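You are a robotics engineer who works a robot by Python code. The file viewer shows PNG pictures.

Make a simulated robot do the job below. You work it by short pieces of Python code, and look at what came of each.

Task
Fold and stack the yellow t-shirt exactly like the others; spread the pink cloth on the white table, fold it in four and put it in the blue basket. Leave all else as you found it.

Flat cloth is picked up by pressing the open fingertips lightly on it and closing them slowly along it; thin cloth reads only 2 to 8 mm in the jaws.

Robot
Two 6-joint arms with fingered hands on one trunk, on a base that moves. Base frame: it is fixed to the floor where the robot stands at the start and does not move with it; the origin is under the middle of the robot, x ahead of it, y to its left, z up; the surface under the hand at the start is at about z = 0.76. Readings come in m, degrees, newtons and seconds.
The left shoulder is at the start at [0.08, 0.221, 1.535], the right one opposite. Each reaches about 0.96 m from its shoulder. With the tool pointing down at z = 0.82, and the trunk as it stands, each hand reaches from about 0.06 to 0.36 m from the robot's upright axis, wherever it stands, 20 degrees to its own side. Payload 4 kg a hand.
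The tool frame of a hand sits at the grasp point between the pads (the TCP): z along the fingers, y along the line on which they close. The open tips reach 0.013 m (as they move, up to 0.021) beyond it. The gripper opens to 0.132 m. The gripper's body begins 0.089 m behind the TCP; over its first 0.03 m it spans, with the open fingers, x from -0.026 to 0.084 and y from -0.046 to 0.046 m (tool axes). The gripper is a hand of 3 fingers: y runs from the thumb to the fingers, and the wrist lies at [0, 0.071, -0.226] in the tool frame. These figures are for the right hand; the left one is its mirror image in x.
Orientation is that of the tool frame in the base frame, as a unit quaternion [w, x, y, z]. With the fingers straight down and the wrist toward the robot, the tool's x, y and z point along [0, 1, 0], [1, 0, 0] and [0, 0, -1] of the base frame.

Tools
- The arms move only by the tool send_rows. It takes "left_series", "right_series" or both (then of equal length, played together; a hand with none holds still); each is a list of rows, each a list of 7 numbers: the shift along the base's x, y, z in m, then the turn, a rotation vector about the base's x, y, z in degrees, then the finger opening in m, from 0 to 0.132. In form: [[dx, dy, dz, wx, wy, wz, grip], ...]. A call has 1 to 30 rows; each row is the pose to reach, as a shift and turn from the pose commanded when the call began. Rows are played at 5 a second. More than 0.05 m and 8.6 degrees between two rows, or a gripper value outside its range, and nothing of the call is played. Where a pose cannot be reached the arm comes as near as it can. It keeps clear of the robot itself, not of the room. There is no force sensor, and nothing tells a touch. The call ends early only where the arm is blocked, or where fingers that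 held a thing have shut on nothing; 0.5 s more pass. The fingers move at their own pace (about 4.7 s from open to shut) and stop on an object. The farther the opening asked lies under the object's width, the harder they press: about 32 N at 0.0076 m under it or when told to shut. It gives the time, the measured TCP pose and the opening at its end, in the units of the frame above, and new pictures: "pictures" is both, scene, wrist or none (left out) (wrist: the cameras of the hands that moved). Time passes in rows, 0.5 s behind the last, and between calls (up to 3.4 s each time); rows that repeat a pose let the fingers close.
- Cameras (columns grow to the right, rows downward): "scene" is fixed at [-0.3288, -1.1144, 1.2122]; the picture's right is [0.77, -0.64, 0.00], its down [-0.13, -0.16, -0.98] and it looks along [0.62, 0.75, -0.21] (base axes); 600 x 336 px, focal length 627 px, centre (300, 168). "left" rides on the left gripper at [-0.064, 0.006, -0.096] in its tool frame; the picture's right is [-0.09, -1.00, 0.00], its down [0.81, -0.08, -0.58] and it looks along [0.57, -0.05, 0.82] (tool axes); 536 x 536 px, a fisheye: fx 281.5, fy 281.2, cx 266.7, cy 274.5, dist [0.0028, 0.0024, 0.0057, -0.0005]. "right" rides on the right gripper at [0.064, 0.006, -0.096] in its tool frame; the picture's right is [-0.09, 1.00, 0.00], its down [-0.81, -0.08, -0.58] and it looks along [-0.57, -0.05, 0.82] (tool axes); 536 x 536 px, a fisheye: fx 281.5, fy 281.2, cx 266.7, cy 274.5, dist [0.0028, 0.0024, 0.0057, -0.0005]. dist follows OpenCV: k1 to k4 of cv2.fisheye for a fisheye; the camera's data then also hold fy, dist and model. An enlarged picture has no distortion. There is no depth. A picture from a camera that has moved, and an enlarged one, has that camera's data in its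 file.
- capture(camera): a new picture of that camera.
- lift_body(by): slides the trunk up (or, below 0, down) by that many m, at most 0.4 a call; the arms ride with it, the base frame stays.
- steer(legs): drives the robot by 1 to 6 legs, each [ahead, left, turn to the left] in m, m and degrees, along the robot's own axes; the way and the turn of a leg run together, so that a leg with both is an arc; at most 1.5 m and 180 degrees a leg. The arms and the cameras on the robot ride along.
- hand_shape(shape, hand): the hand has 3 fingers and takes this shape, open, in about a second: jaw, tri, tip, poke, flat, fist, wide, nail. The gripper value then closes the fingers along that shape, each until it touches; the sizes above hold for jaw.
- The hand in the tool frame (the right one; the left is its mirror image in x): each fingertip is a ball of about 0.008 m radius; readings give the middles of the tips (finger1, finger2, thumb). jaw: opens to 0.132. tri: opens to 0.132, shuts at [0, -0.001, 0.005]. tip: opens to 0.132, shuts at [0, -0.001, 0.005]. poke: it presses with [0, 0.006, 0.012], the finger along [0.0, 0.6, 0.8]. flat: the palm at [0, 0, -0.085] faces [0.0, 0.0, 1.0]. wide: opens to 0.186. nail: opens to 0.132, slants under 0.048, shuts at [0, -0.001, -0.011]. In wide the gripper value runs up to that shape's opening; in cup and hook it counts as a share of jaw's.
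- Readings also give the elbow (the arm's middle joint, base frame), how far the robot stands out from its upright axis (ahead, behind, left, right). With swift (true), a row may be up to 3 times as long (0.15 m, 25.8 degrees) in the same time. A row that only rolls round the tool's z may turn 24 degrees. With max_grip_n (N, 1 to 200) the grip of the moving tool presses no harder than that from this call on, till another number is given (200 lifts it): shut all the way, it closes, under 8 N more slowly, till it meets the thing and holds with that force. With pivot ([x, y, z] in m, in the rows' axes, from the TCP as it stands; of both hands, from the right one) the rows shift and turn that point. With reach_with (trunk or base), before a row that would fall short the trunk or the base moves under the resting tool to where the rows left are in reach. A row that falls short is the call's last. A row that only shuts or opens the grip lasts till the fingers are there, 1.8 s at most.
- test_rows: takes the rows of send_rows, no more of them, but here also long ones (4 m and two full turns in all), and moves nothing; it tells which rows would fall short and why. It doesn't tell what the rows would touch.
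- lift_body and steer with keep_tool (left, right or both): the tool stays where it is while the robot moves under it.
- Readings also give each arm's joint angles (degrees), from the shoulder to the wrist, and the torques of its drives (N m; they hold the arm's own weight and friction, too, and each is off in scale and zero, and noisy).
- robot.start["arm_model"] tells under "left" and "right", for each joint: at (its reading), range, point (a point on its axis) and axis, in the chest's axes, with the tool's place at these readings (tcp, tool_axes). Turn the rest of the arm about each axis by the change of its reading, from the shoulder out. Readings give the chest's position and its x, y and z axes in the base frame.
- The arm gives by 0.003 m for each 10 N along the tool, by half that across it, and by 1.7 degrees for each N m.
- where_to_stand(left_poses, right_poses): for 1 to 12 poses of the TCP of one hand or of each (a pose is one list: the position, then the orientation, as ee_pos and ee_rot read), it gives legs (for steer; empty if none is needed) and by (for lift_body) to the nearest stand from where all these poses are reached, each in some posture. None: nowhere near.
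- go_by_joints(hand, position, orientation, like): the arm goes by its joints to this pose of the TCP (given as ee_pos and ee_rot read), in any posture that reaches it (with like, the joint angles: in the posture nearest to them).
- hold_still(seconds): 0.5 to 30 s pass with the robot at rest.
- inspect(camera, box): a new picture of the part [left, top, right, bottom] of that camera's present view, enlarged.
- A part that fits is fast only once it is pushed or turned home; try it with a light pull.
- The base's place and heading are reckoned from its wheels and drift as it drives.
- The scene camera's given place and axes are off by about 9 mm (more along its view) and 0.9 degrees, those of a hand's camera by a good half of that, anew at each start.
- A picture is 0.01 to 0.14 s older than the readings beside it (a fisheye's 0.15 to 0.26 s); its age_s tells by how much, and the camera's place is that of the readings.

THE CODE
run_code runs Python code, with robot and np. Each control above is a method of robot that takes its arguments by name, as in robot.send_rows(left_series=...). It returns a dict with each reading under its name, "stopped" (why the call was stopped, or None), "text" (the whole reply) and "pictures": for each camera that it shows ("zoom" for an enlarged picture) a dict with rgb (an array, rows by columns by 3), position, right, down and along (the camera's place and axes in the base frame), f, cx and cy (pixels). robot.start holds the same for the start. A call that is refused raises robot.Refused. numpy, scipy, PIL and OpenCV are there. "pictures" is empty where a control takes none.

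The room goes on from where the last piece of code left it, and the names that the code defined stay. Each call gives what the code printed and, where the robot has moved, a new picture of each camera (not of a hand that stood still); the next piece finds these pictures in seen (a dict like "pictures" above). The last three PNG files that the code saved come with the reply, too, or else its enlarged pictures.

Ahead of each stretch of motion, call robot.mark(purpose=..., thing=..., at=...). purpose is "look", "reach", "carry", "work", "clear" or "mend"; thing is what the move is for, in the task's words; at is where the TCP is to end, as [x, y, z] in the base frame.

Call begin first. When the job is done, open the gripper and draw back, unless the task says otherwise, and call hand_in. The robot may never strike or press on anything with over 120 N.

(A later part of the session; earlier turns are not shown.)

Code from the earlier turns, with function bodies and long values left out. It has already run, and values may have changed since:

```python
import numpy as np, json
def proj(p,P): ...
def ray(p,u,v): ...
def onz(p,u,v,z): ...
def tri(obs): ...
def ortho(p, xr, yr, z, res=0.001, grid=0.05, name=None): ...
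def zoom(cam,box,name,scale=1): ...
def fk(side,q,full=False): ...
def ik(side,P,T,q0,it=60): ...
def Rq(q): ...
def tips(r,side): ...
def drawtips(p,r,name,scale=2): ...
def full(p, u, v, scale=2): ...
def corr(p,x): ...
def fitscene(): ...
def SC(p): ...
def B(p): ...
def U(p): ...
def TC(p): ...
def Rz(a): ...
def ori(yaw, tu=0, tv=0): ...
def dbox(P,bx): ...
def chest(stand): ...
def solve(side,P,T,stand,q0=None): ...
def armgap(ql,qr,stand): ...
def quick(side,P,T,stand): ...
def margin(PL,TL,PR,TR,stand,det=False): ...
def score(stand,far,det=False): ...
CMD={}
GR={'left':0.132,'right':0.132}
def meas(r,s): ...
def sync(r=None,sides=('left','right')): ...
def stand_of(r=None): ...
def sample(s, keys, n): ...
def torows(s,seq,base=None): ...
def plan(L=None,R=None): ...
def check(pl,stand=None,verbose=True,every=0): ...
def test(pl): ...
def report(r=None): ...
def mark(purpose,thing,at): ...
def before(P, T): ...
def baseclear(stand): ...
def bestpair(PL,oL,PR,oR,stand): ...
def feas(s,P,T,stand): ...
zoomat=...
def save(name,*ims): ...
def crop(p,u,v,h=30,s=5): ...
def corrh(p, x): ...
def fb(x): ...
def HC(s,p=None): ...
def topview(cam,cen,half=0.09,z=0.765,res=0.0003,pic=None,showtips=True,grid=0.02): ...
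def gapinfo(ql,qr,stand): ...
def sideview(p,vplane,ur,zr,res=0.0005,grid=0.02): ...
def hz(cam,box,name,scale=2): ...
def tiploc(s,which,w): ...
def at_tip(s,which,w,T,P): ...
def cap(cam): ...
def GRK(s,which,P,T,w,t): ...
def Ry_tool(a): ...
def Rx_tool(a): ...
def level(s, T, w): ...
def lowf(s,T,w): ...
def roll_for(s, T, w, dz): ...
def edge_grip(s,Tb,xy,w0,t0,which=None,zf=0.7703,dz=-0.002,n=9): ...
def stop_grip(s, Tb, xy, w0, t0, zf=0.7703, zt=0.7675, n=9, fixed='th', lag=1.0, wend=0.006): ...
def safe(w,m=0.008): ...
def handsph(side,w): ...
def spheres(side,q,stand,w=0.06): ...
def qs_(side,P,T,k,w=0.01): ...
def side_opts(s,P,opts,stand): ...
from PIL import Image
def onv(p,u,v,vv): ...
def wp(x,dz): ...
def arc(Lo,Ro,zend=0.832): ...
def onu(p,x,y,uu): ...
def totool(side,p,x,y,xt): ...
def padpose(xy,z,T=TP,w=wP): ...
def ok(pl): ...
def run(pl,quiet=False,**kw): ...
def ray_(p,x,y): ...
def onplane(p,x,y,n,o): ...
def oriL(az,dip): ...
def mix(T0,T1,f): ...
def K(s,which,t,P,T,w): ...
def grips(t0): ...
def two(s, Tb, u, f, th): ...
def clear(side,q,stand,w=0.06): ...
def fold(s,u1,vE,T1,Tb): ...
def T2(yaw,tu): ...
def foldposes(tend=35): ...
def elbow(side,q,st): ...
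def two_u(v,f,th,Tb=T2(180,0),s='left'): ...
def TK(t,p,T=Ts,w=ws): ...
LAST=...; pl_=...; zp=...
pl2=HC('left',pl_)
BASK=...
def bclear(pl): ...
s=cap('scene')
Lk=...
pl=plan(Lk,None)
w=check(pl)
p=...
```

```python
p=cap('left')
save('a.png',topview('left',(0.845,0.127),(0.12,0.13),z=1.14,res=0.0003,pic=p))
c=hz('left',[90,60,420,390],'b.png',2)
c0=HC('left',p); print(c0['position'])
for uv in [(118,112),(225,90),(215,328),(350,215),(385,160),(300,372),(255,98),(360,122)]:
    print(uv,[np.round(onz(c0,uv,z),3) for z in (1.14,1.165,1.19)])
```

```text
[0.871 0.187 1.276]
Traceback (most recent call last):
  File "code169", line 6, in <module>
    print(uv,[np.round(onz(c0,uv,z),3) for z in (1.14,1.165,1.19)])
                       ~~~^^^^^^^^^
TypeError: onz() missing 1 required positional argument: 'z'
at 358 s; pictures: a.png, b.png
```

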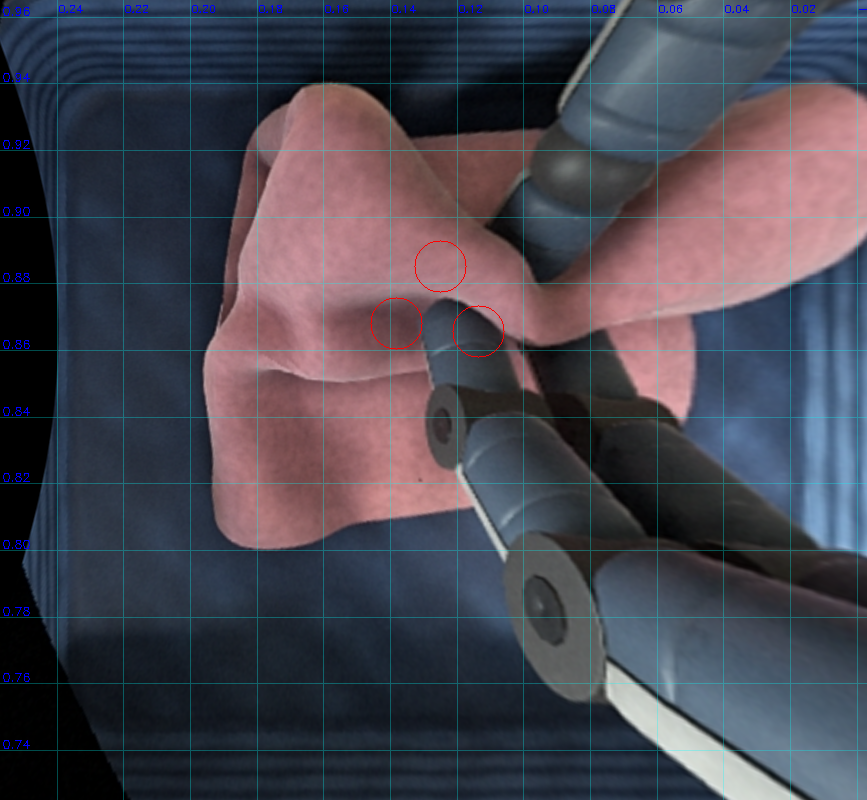

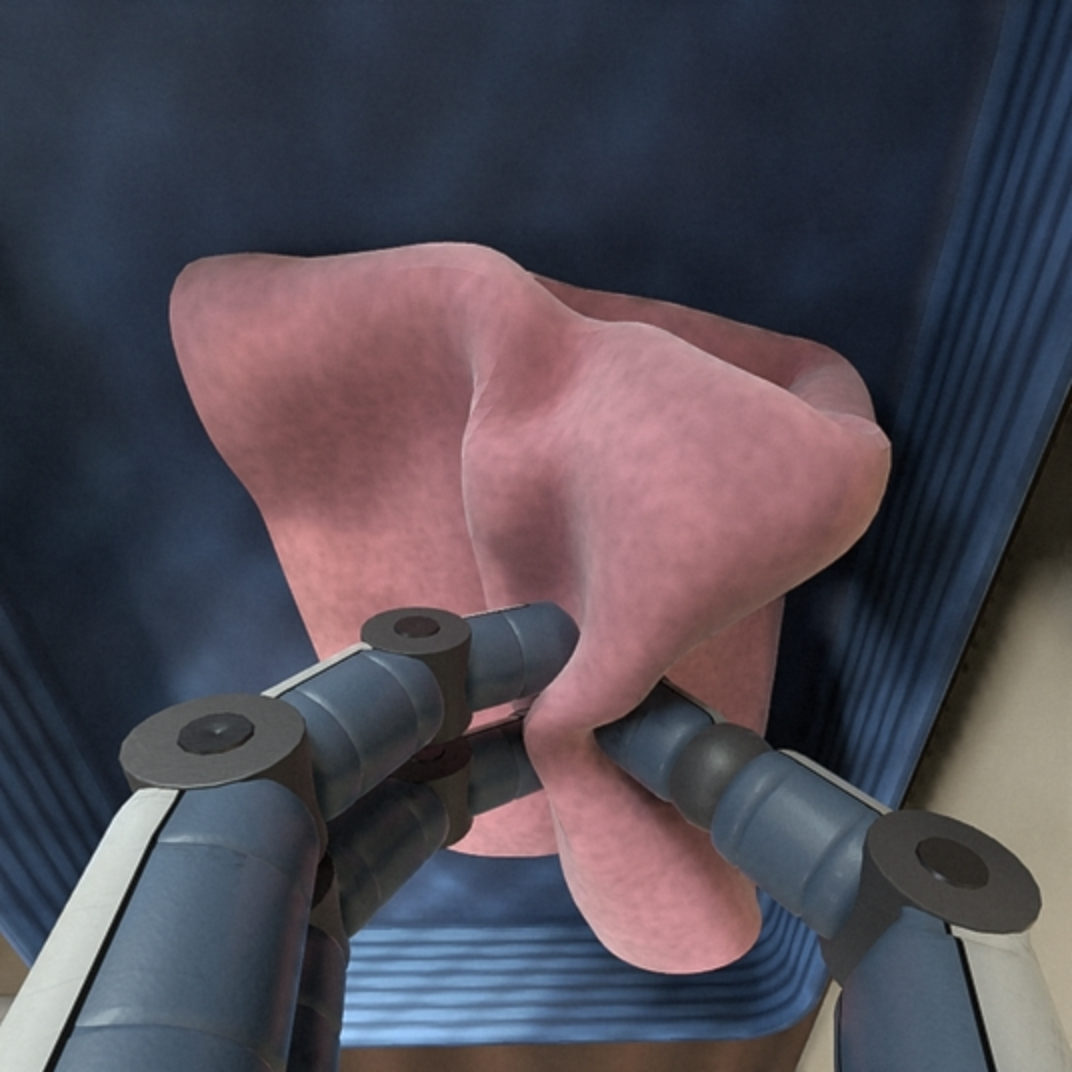

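```python
def enh(name,g=0.6):
    im=np.array(Image.open(name)).astype(float)/255; im=(im-im.min())/(im.max()-im.min()); Image.fromarray((im**g*255).astype(np.uint8)).save(name)
c=hz('left',[280,70,400,190],'a.png',2); enh('a.png',0.8)
c=hz('left',[280,180,400,300],'b.png',2); enh('b.png',0.8)
zoomat((0.885,0.08,1.18),36,'c.png',2)
```

```text
at 358 s; pictures: a.png, b.png, c.png
```

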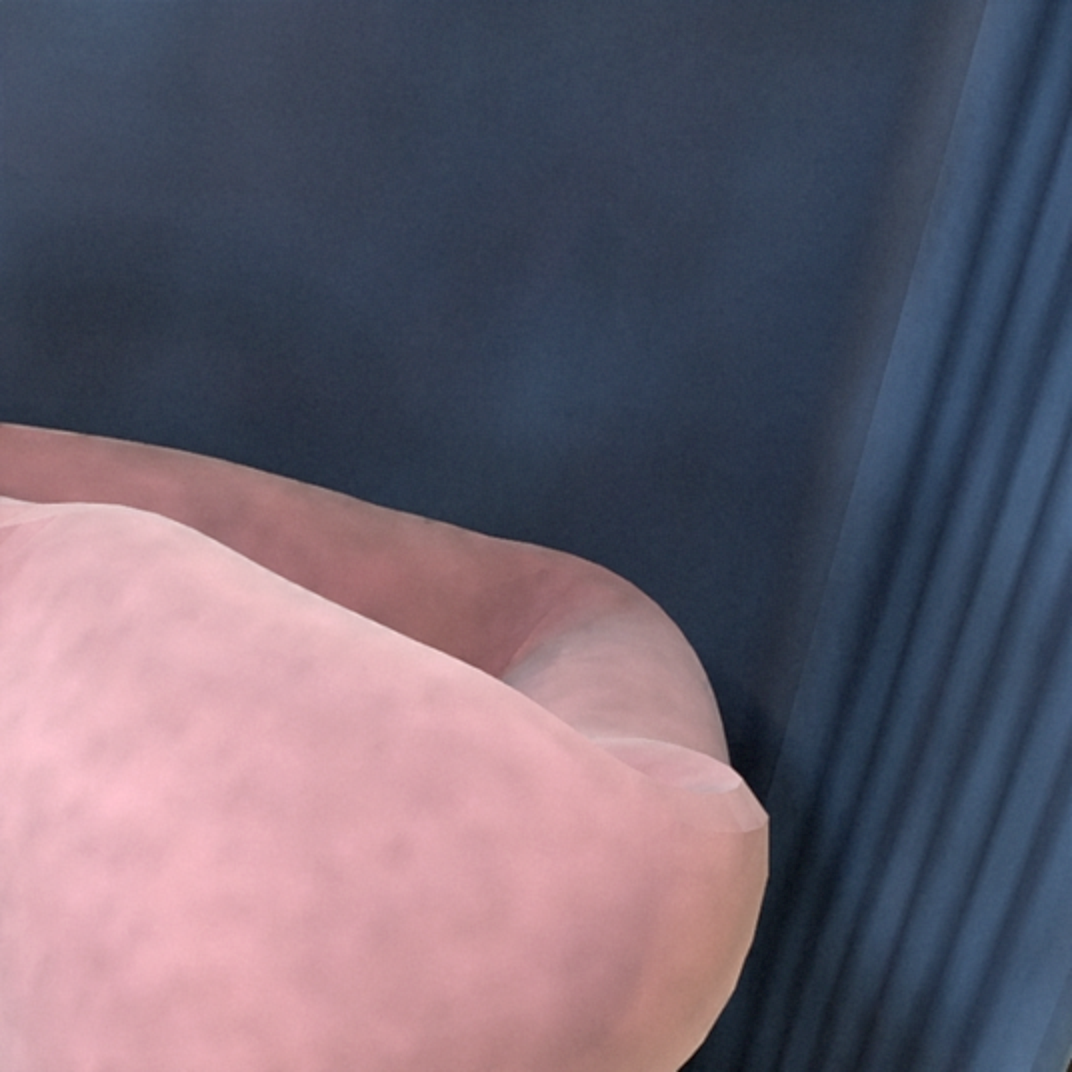

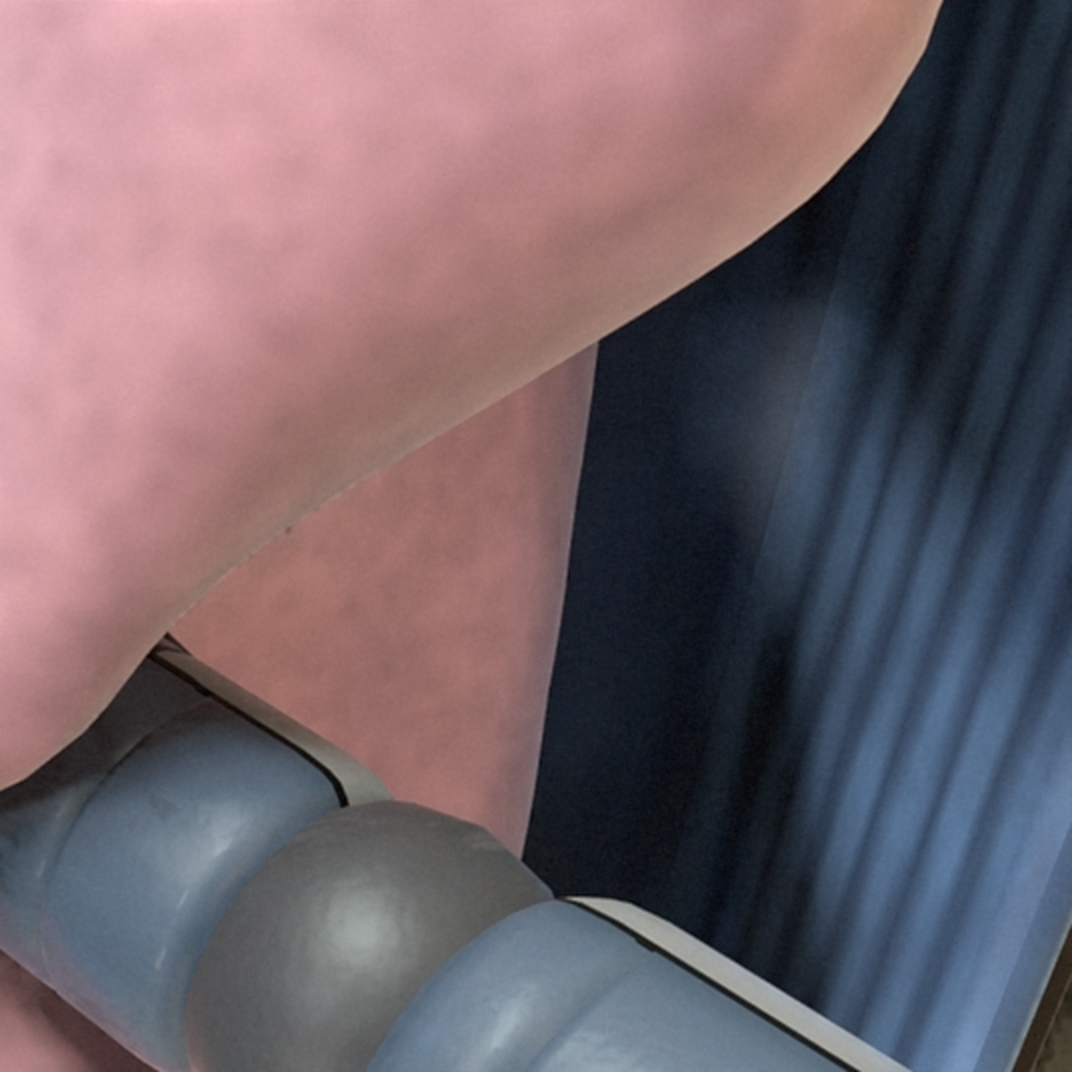

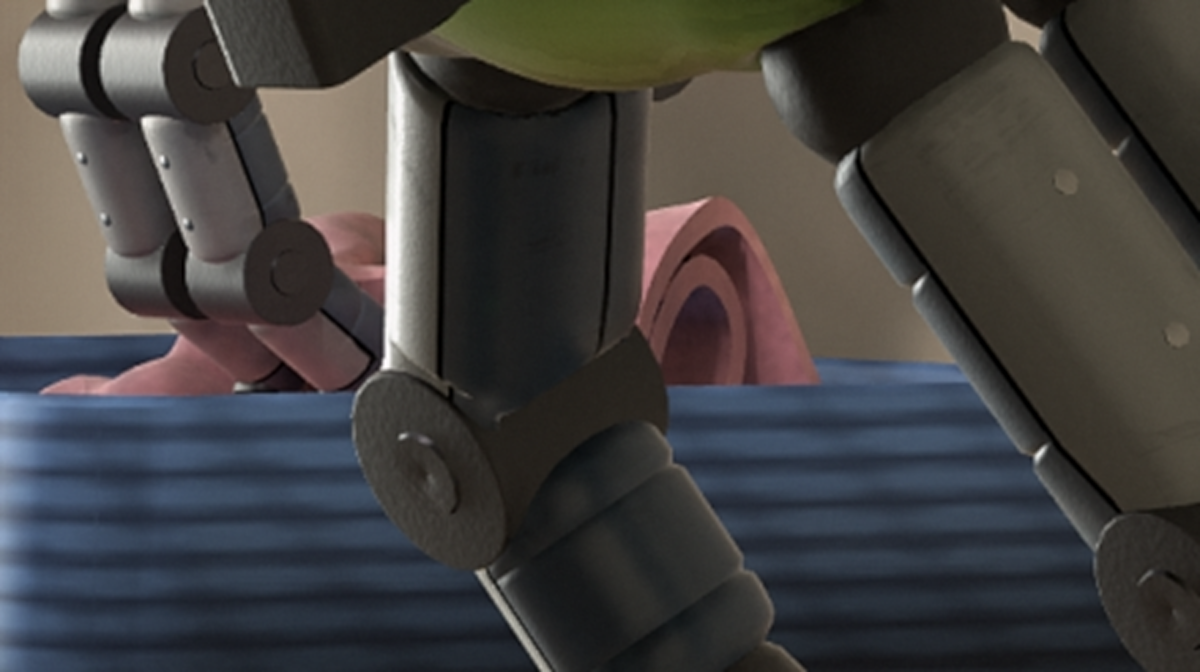

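```python
Lk=[(4,(0.848,0.125,1.245),T2(173,7),0),(8,(0.803,0.125,1.293),T2(173,12),0),(11,(0.770,0.125,1.287),T2(173,14),0),(14,(0.778,0.125,1.257),T2(173,13),0),(18,(0.815,0.125,1.214),T2(173,11),0),(22,(0.855,0.125,1.184),T2(173,10),0),(26,(0.888,0.125,1.166),T2(173,10),0)]
pl=plan(Lk,None); w=check(pl,every=3); print(bclear(pl)); print(safe(w),ok(pl))
print(np.round([p_[0] for p_ in pl['left']],3))
# clearance when opened at the end
for g in (0.03,0.04,0.05):
    print(g,bclear({'left':[(pl['left'][-1][0],pl['left'][-1][1],g)]}))
print(BASK)
```

```text
1 [ 12.  59.   0.  36.  13. -54. 160.] [  17.   -9.    0.  131.   48. -103.   82.]
4 [ 13.  50.   0.  62.  12. -67. 163.] [  17.   -9.    0.  131.   48. -103.   82.]
7 [ 14.  45.   0.  79.  13. -74. 164.] [  17.   -9.    0.  131.   48. -103.   82.]
10 [ 15.  38.   0.  91.  14. -77. 164.] [  17.   -9.    0.  131.   48. -103.   82.]
13 [ 15.  36.   0.  90.  14. -75. 164.] [  17.   -9.    0.  131.   48. -103.   82.]
16 [ 14.  38.   0.  82.  14. -70. 163.] [  17.   -9.    0.  131.   48. -103.   82.]
19 [ 14.  42.   0.  70.  14. -63. 161.] [  17.   -9.    0.  131.   48. -103.   82.]
22 [ 13.  47.   0.  57.  14. -56. 160.] [  17.   -9.    0.  131.   48. -103.   82.]
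25 [ 12.  54.   0.  41.  16. -47. 158.] [  17.   -9.    0.  131.   48. -103.   82.]
26 [ 12.  55.   0.  39.  16. -46. 157.] [  17.   -9.    0.  131.   48. -103.   82.]
26 rows {'l_err': (-0.0, 26), 'l_step': (-0.023, 3), 'l_turn': (-1.641, 3), 'l_dq': (-9.929, 2), 'l_lim': (7.692, 9), 'l_shelf': (0.012, 26), 'l_wall': (0.052, 26), 'l_stack': (0.402, 24), 'gap': (0.337, 13)}
[0.041 0.053 0.072 0.09  0.093 0.097 0.101 0.1   0.095 0.09  0.086 0.079 0.068 0.058 0.05  0.044 0.043 0.046 0.051 0.052 0.054 0.058 0.048 0.037 0.029 0.025]
True True
[[0.873 0.125 1.188]
 [0.866 0.125 1.206]
 [0.857 0.125 1.227]
 [0.848 0.125 1.245]
 [0.838 0.125 1.26 ]
 [0.827 0.125 1.276]
 [0.815 0.125 1.288]
 [0.803 0.125 1.293]
 [0.79  0.125 1.292]
 [0.776 0.125 1.29 ]
 [0.77  0.125 1.287]
 [0.771 0.125 1.28 ]
 [0.774 0.125 1.269]
 [0.778 0.125 1.257]
 [0.784 0.125 1.246]
 [0.794 0.125 1.235]
 [0.805 0.125 1.224]
 [0.815 0.125 1.214]
 [0.825 0.125 1.205]
 [0.835 0.125 1.197]
 [0.845 0.125 1.19 ]
 [0.855 0.125 1.184]
 [0.865 0.125 1.178]
 [0.876 0.125 1.172]
 [0.885 0.125 1.168]
 [0.888 0.125 1.166]]
0.03 [0.011]
0.04 [0.006]
0.05 [0.001]
[[(0.738, 0.746), (0.007, 0.246), (1.13, 1.179)], [(0.937, 0.946), (0.007, 0.246), (1.13, 1.179)], [(0.738, 0.946), (0.007, 0.015), (1.13, 1.179)], [(0.738, 0.946), (0.238, 0.246), (1.13, 1.179)]]
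at 358 s; pictures: scene
```

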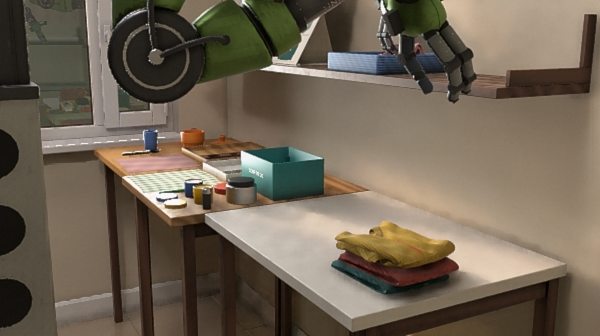

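```python
full=pl['left']
mark('mend','pink cloth',full[12][0])
pl={'left':full[:13]}
r=run(pl)
p=cap('left')
save('a.png',topview('left',(0.81,0.127),(0.12,0.13),z=1.15,res=0.0003,pic=p))
zoomat((0.79,0.127,1.22),70,'b.png',2)
```

```text
left pos [0.7731, 0.125, 1.2691] off [-1.1 -0.   0.5] mm 0.3 deg grip 0.0116 tipz [1.2646, 1.2621, 1.2703] q [15.5, 36.0, 0.0, 91.8, 14.6, -75.9, 163.3] tau [0.4, 19.52, -0.9, 7.1, 0.0, 0.95, -0.06]
right pos [0.5028, -0.4678, 1.1495] off [0.6 0.  1. ] mm 0.0 deg grip 0.0485 tipz [1.15, 1.1391, 1.1453] q [16.2, -9.5, 0.0, 131.8, 47.6, -102.7, 82.7] tau [-0.45, 4.21, 0.53, 6.98, 0.42, 0.52, 0.04]
t 361.3 stopped None stand [ 0.041 -0.233 -0.3    1.575]
at 362 s; pictures: scene, left, a.png, b.png
```

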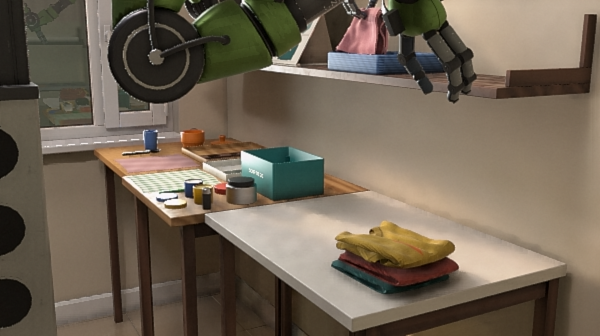

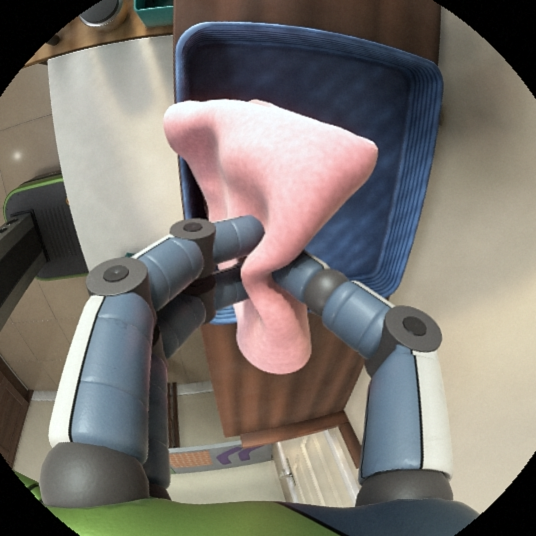

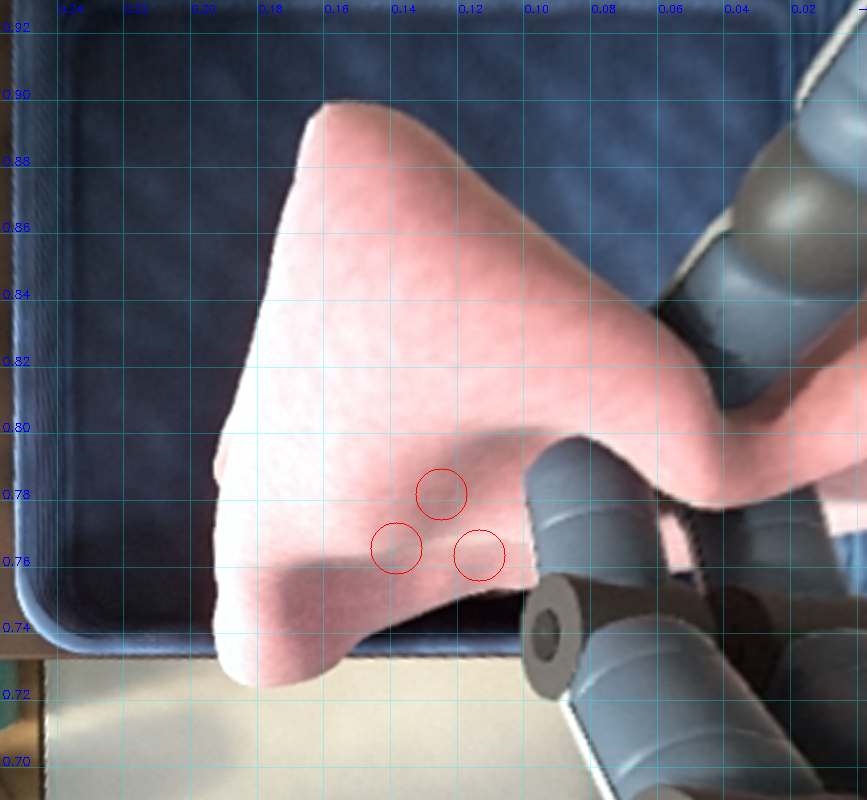

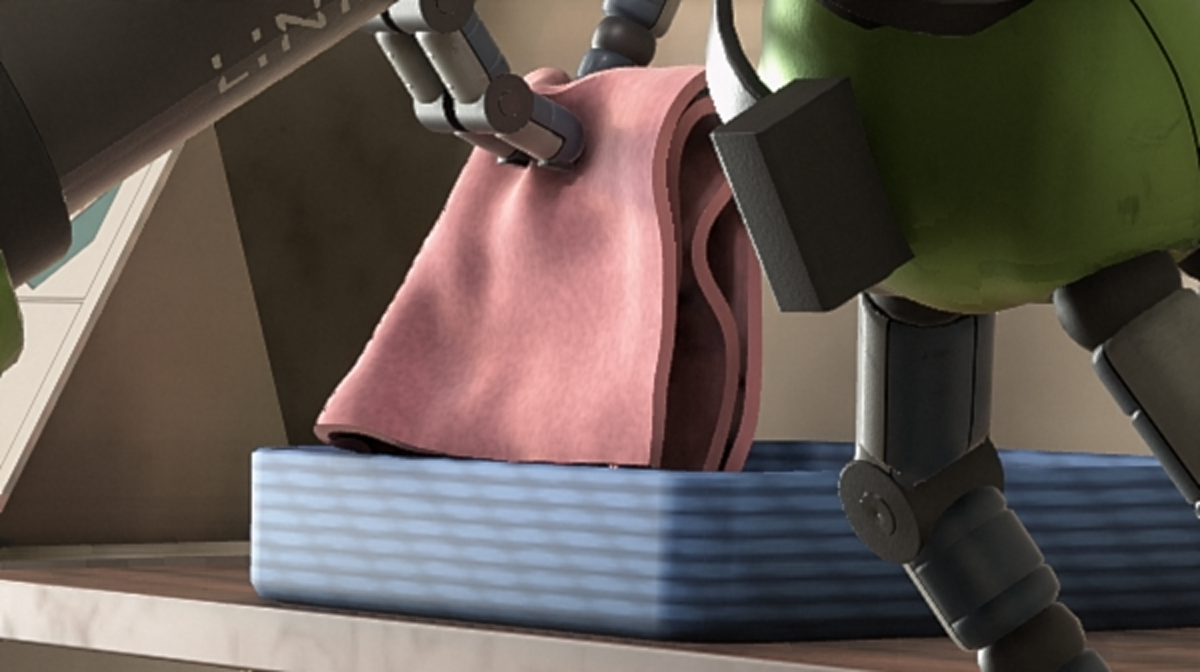

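```python
Lk=[(2,(0.784,0.125,1.248),T2(173,13),0),(5,(0.815,0.125,1.216),T2(173,11),0),(9,(0.855,0.125,1.186),T2(173,10),0),(13,(0.888,0.125,1.167),T2(173,10),0)]
pl=plan(Lk,None); w=check(pl); print(bclear(pl))
if safe(w) and ok(pl):
    mark('carry','pink cloth',Lk[-1][1])
    r=run(pl)
    p=cap('left')
    save('a.png',topview('left',(0.845,0.127),(0.12,0.13),z=1.14,res=0.0003,pic=p))
    c=hz('left',[50,40,420,410],'b.png',2)
    zoomat((0.84,0.127,1.17),70,'c.png',2)
```

```text
13 rows {'l_err': (-0.0, 13), 'l_step': (-0.016, 4), 'l_turn': (-0.81, 4), 'l_dq': (-5.848, 11), 'l_lim': (8.61, 1), 'l_shelf': (0.013, 13), 'l_wall': (0.052, 13), 'l_stack': (0.403, 12), 'gap': (0.337, 1)}
[0.062 0.051 0.046 0.044 0.047 0.052 0.053 0.056 0.059 0.048 0.037 0.029 0.025]
left pos [0.887, 0.1251, 1.1681] off [-1.   0.1  1.1] mm 0.5 deg grip 0.0116 tipz [1.164, 1.1616, 1.1688] q [12.7, 53.2, 0.0, 42.9, 15.7, -47.7, 157.6] tau [0.06, 24.28, -0.68, 7.68, -0.03, 0.81, -0.06]
right pos [0.5022, -0.4679, 1.1496] off [0.  0.  1.1] mm 0.0 deg grip 0.0485 tipz [1.1501, 1.1392, 1.1454] q [16.2, -9.6, 0.0, 131.8, 47.6, -102.7, 82.6] tau [-0.76, 4.9, 0.64, 6.59, 0.41, 0.53, 0.09]
t 365.3 stopped None stand [ 0.041 -0.233 -0.3    1.575]
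at 365 s; pictures: scene, left, a.png, b.png, c.png
```

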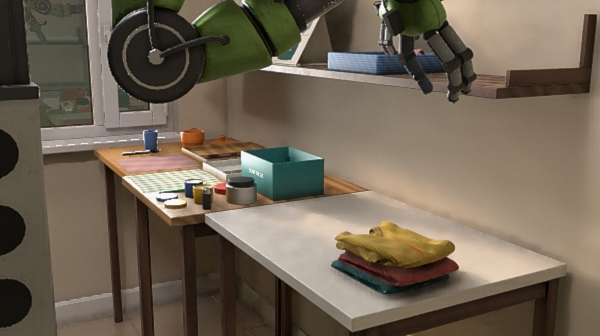

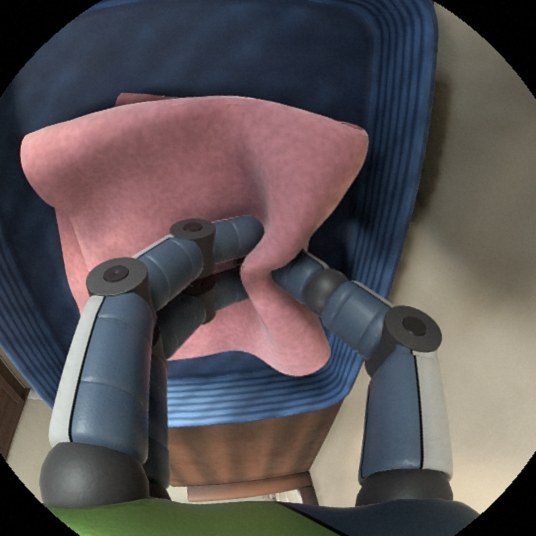

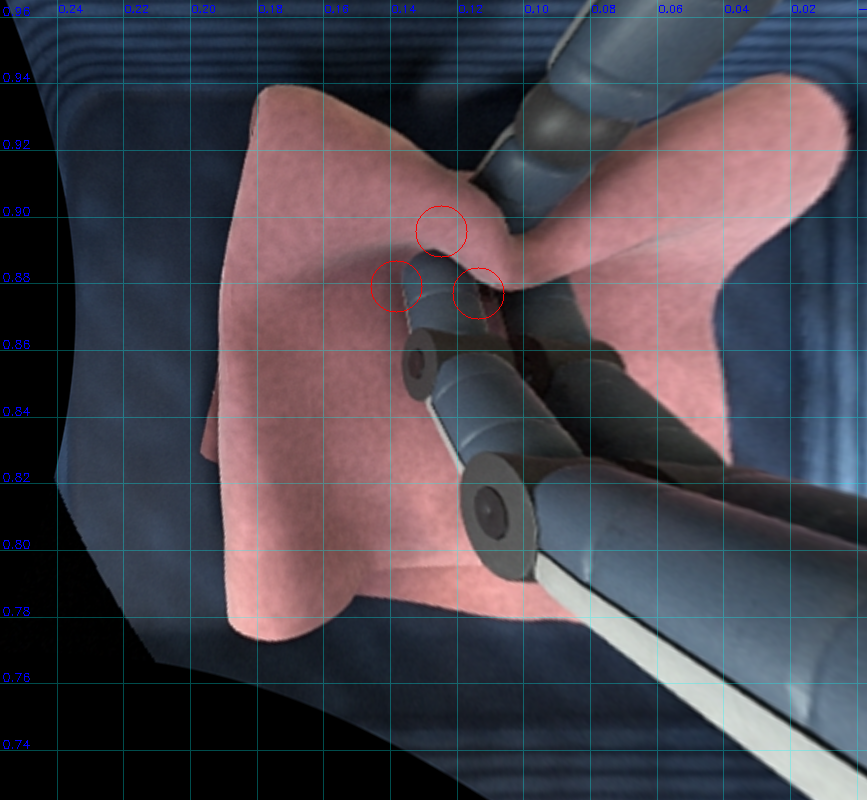

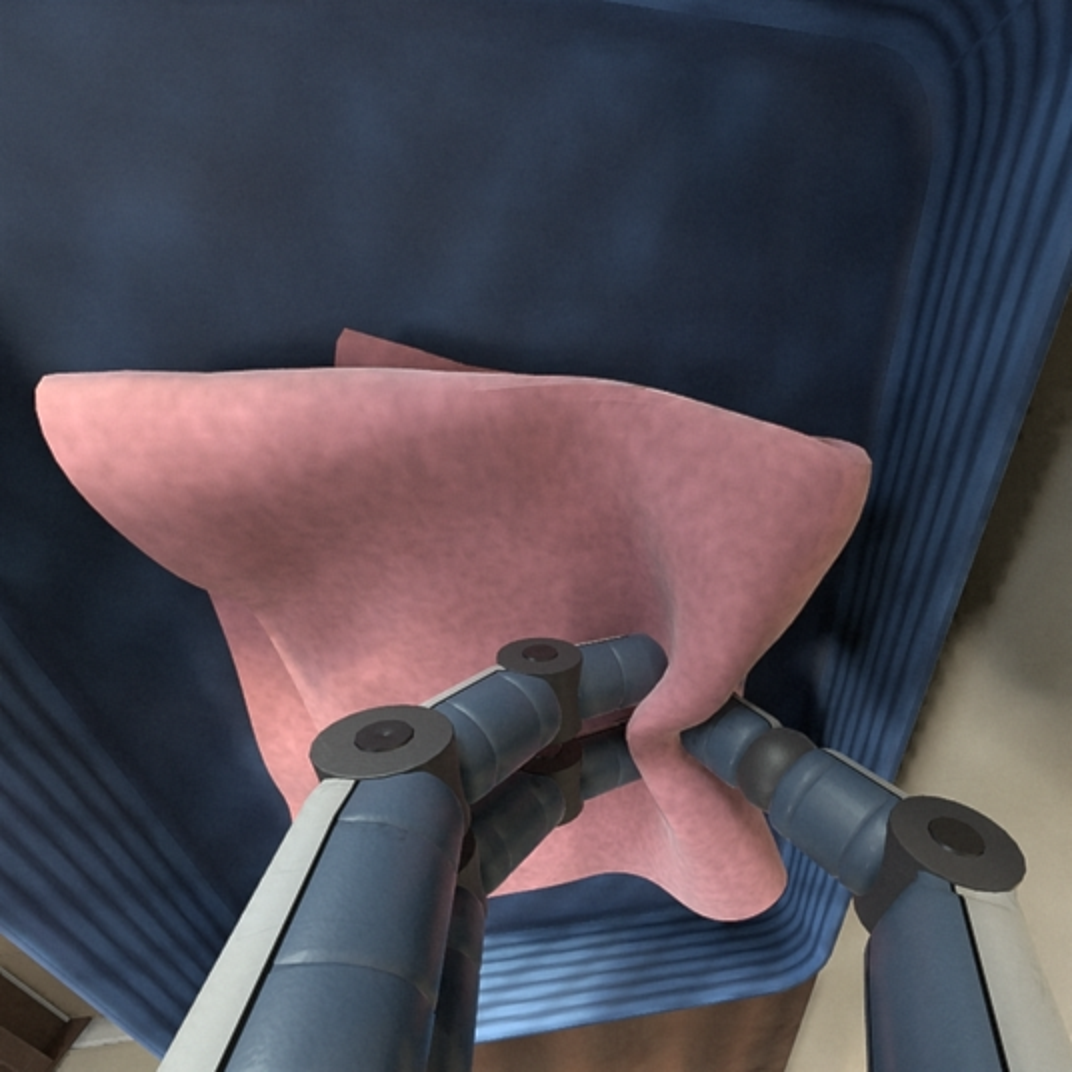

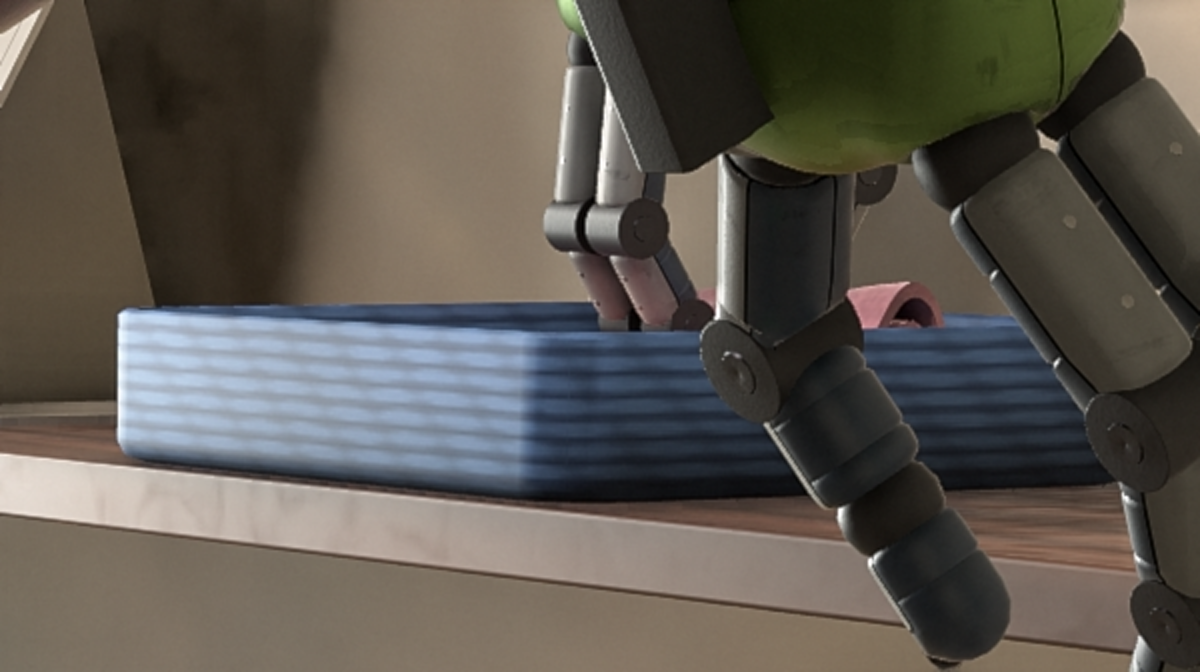

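```python
Lk=[(2,(0.889,0.125,1.164),T2(173,13),0.028),(5,(0.888,0.125,1.165),T2(173,16),0.032),(8,(0.886,0.125,1.20),T2(173,17),0.042),(12,(0.85,0.11,1.255),T2(173,15),0.06)]
pl=plan(Lk,None)
# the opening is asked at once, so that the fingers are free before the hand rises
pl['left']=[(P,T,max(g,0.028)) for P,T,g in pl['left']]
w=check(pl); print(bclear(pl))
if safe(w,0.004) and ok(pl) and bclear(pl).min()>0.006:
    mark('clear','pink cloth',Lk[-1][1])
    r=run(pl)
    p=cap('left')
    save('a.png',topview('left',(0.845,0.127),(0.12,0.13),z=1.145,res=0.0003,pic=p))
    c=hz('left',[90,60,420,390],'b.png',2)
    zoomat((0.84,0.127,1.17),70,'c.png',2)
```

```text
12 rows {'l_err': (-0.0, 12), 'l_step': (-0.022, 10), 'l_turn': (-1.804, 2), 'l_dq': (-5.723, 10), 'l_lim': (8.538, 12), 'l_shelf': (0.005, 4), 'l_wall': (0.044, 1), 'l_stack': (0.392, 4), 'gap': (0.339, 11)}
[0.011 0.011 0.01  0.01  0.01  0.009 0.013 0.024 0.04  0.061 0.073 0.071]
left pos [0.8494, 0.1097, 1.2556] off [-0.6 -0.3  0.6] mm 0.5 deg grip 0.0594 tipz [1.2419, 1.2407, 1.2621] q [12.4, 44.1, 0.0, 73.4, 13.4, -63.5, 163.2] tau [0.04, 22.41, -0.88, 7.34, -0.1, 0.71, 0.04]
right pos [0.5026, -0.4679, 1.1495] off [ 0.4 -0.   1. ] mm 0.0 deg grip 0.0485 tipz [1.15, 1.1391, 1.1453] q [16.2, -9.5, 0.0, 131.8, 47.6, -102.7, 82.7] tau [-0.61, 4.85, 0.53, 6.72, 0.42, 0.55, 0.03]
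t 368.2 stopped None stand [ 0.041 -0.233 -0.3    1.575]
at 368 s; pictures: scene, left, a.png, b.png, c.png
```

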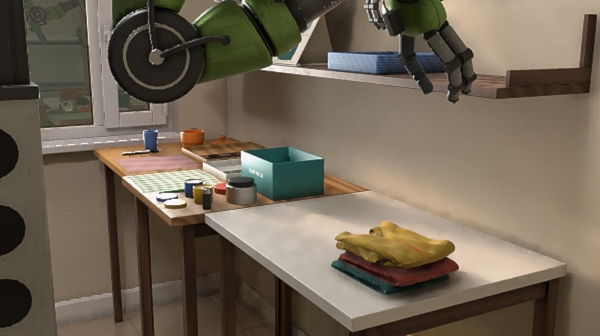

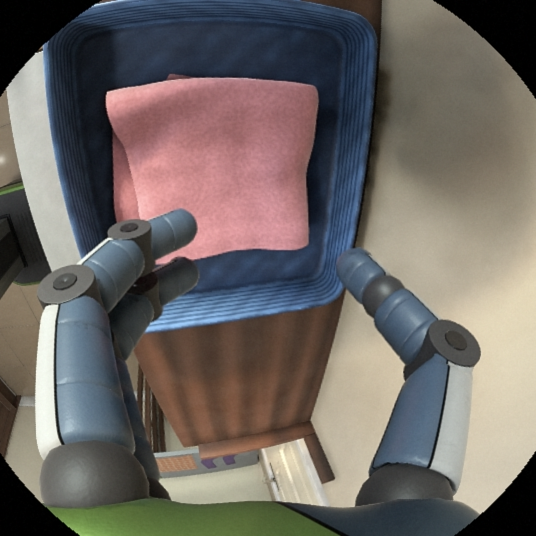

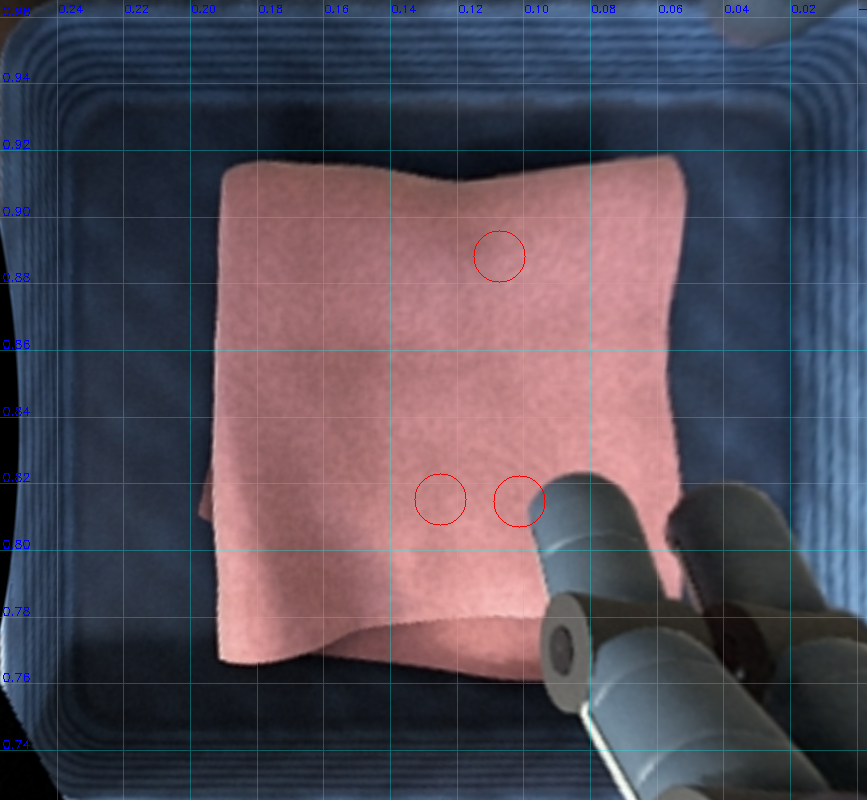

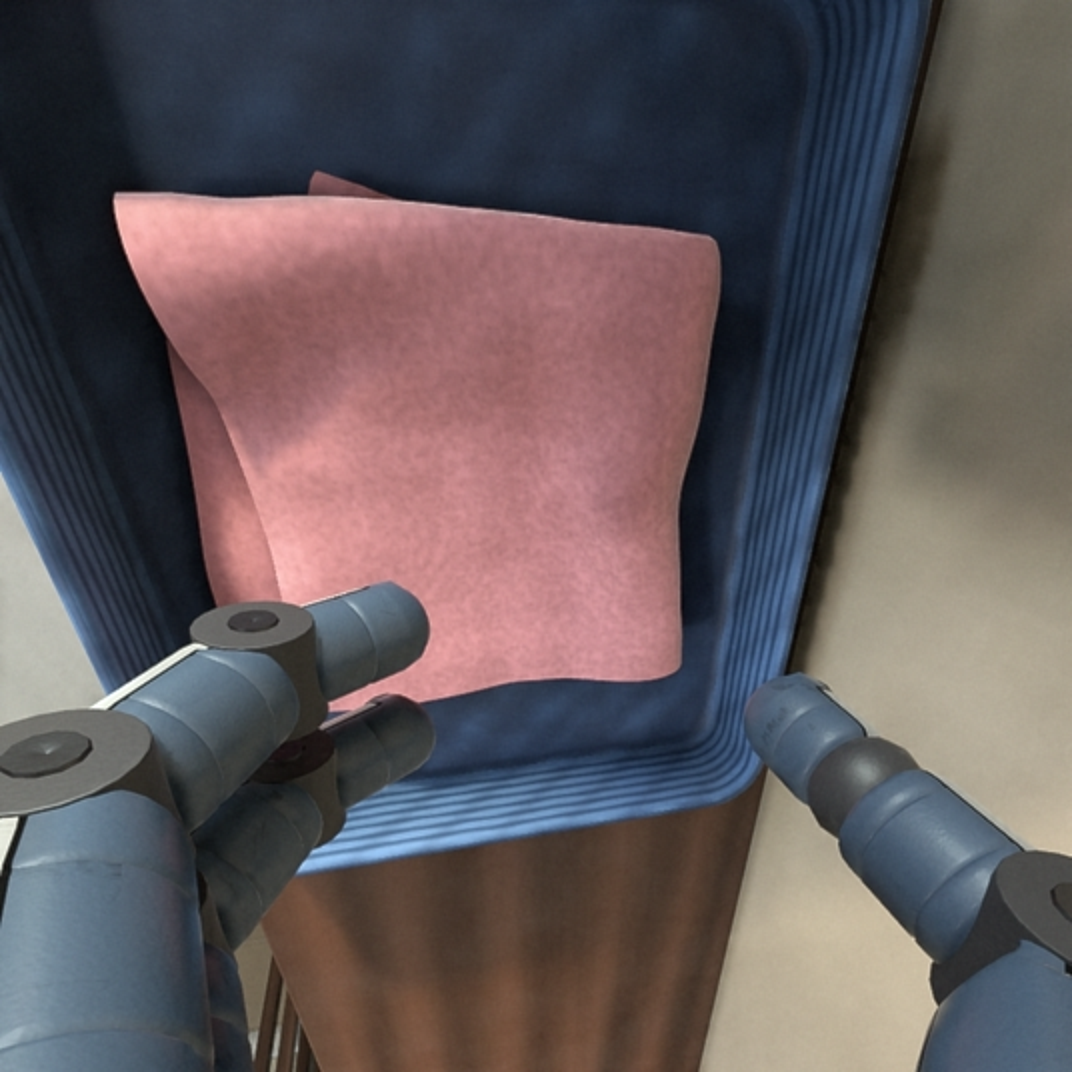

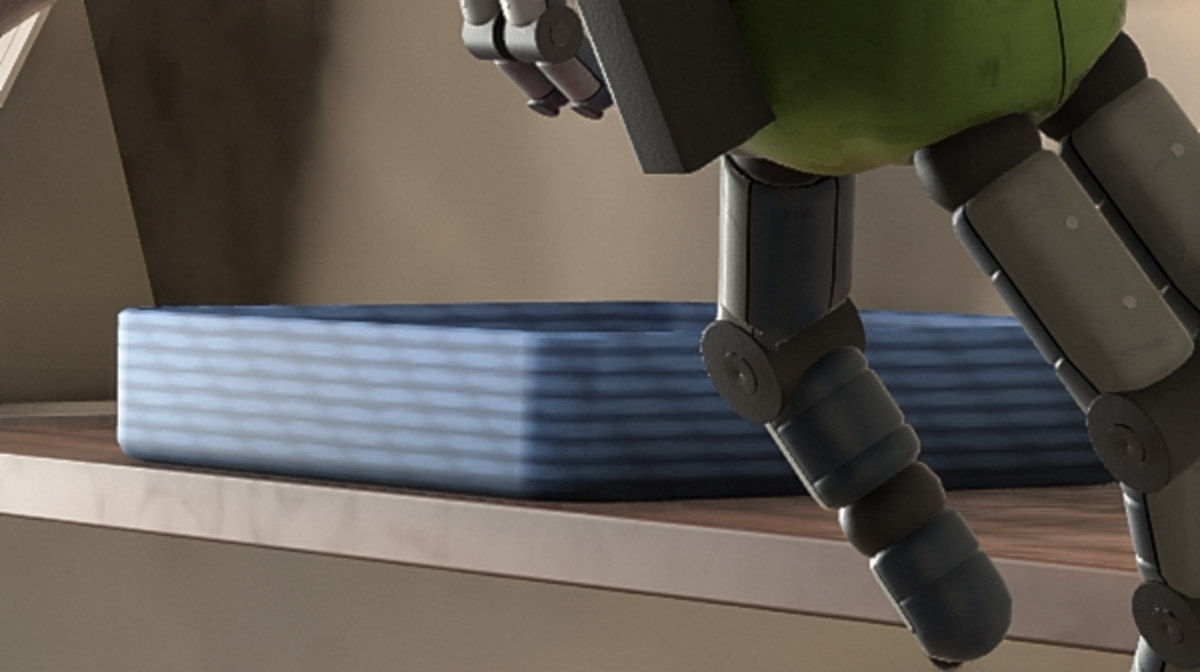

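```python
cA=HC('left',cap('left')); picA=cap('left')
for tv in (25,-25): print(tv,(Rz(3)@ori(165,22,tv))[:,2].round(2))
Tl=Rz(3)@ori(165,22,25)
if Tl[1,2]<0: Tl=Rz(3)@ori(165,22,-25)
Lk=[(10,(0.725,-0.04,1.235),Tl,0.08)]
pl=plan(Lk,None); w=check(pl,every=3); print(bclear(pl), safe(w), ok(pl))
P=np.array(Lk[0][1]); cam=P+Tl@np.array([-0.064,0.006,-0.096]); print(cam)
for q_ in [(0.77,0.055,1.14),(0.91,0.055,1.15),(0.77,0.19,1.14),(0.91,0.19,1.15)]:
    d=Tl.T@(np.array(q_)-cam); d/=np.linalg.norm(d)
    x,y,z=d@np.array([-0.09,-1,0]),d@np.array([0.81,-0.08,-0.58]),d@np.array([0.57,-0.05,0.82]); th=np.arctan2(np.hypot(x,y),z)
    print(q_,np.round([266.7+281*th*x/np.hypot(x,y),274.5+281*th*y/np.hypot(x,y)]))
```

```text
25 [ 0.34  0.43 -0.84]
-25 [ 0.38 -0.39 -0.84]
1 [ 12.  44.   0.  73.  12. -63. 164.] [  17.   -9.    0.  131.   48. -103.   82.]
4 [  5.  35.   0.  88.   2. -66. 164.] [  17.   -9.    0.  131.   48. -103.   82.]
7 [ -6.  25.   0. 100. -14. -68. 165.] [  17.   -9.    0.  131.   48. -103.   82.]
10 [-13.  21.   0. 104. -22. -68. 166.] [  17.   -9.    0.  131.   48. -103.   82.]
10 rows {'l_err': (-0.0, 10), 'l_step': (-0.029, 6), 'l_turn': (-4.147, 6), 'l_dq': (-5.504, 4), 'l_lim': (5.711, 10), 'l_shelf': (0.078, 6), 'l_wall': (0.079, 1), 'l_stack': (0.369, 10), 'gap': (0.294, 10)}
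[0.067 0.059 0.049 0.039 0.034 0.033 0.038 0.048 0.058 0.062] True True
[ 0.694 -0.025  1.345]
(0.77, 0.055, 1.14) [264. 130.]
(0.91, 0.055, 1.15) [401. 128.]
(0.77, 0.19, 1.14) [237.  13.]
(0.91, 0.19, 1.15) [364.  25.]
at 368 s; pictures: scene
```

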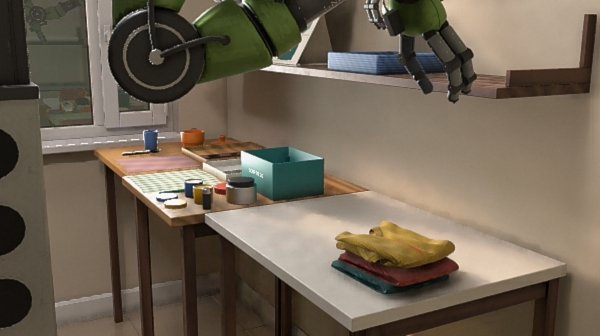

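```python
Tl=Rz(3)@ori(163,22,28)
Lk=[(5,(0.80,0.02,1.255),mix(CMD['left'][1],Tl,0.5),0.07),(10,(0.735,-0.085,1.228),Tl,0.08)]
pl=plan(Lk,None); w=check(pl); print(bclear(pl))
if safe(w) and ok(pl):
    mark('clear','pink cloth',Lk[-1][1])
    r=run(pl)
    picB=cap('left'); cB=HC('left',picB)
    save('a.png',topview('left',(0.845,0.127),(0.12,0.13),z=1.145,res=0.0003,pic=picB,showtips=False))
    uv=proj(cB,np.array([0.835,0.11,1.145])); print(uv)
    c1=hz('left',[int(uv[0]-115),max(0,int(uv[1]-100)),int(uv[0]+115),max(0,int(uv[1]-100))+230],'b.png',2)
    uv=proj(cB,np.array([0.79,0.06,1.145])); print(uv)
    c2=hz('left',[int(uv[0]-50),int(uv[1]-50),int(uv[0]+50),int(uv[1]+50)],'c.png',2)
```

```text
10 rows {'l_err': (-0.0, 10), 'l_step': (-0.033, 7), 'l_turn': (-4.172, 7), 'l_dq': (-5.8, 7), 'l_lim': (3.024, 10), 'l_shelf': (0.076, 9), 'l_wall': (0.079, 1), 'l_stack': (0.358, 10), 'gap': (0.257, 10)}
[0.068 0.061 0.054 0.048 0.045 0.042 0.043 0.057 0.073 0.08 ]
left pos [0.735, -0.0853, 1.2286] off [-0.  -0.3  0.6] mm 0.4 deg grip 0.0792 tipz [1.2207, 1.208, 1.2356] q [-18.0, 23.3, 0.0, 99.1, -28.1, -67.3, 168.6] tau [0.45, 16.81, -1.02, 6.84, -0.61, 0.81, -0.12]
right pos [0.5029, -0.4684, 1.1496] off [ 0.7 -0.6  1.1] mm 0.0 deg grip 0.0485 tipz [1.1501, 1.1392, 1.1454] q [16.1, -9.4, 0.0, 131.7, 47.5, -102.7, 82.8] tau [-0.69, 4.61, 0.57, 6.68, 0.41, 0.54, 0.05]
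t 371.5 stopped None stand [ 0.041 -0.233 -0.3    1.575]
[299.764  41.207]
[265.886  80.162]
at 371 s; pictures: scene, left, a.png, b.png, c.png
```

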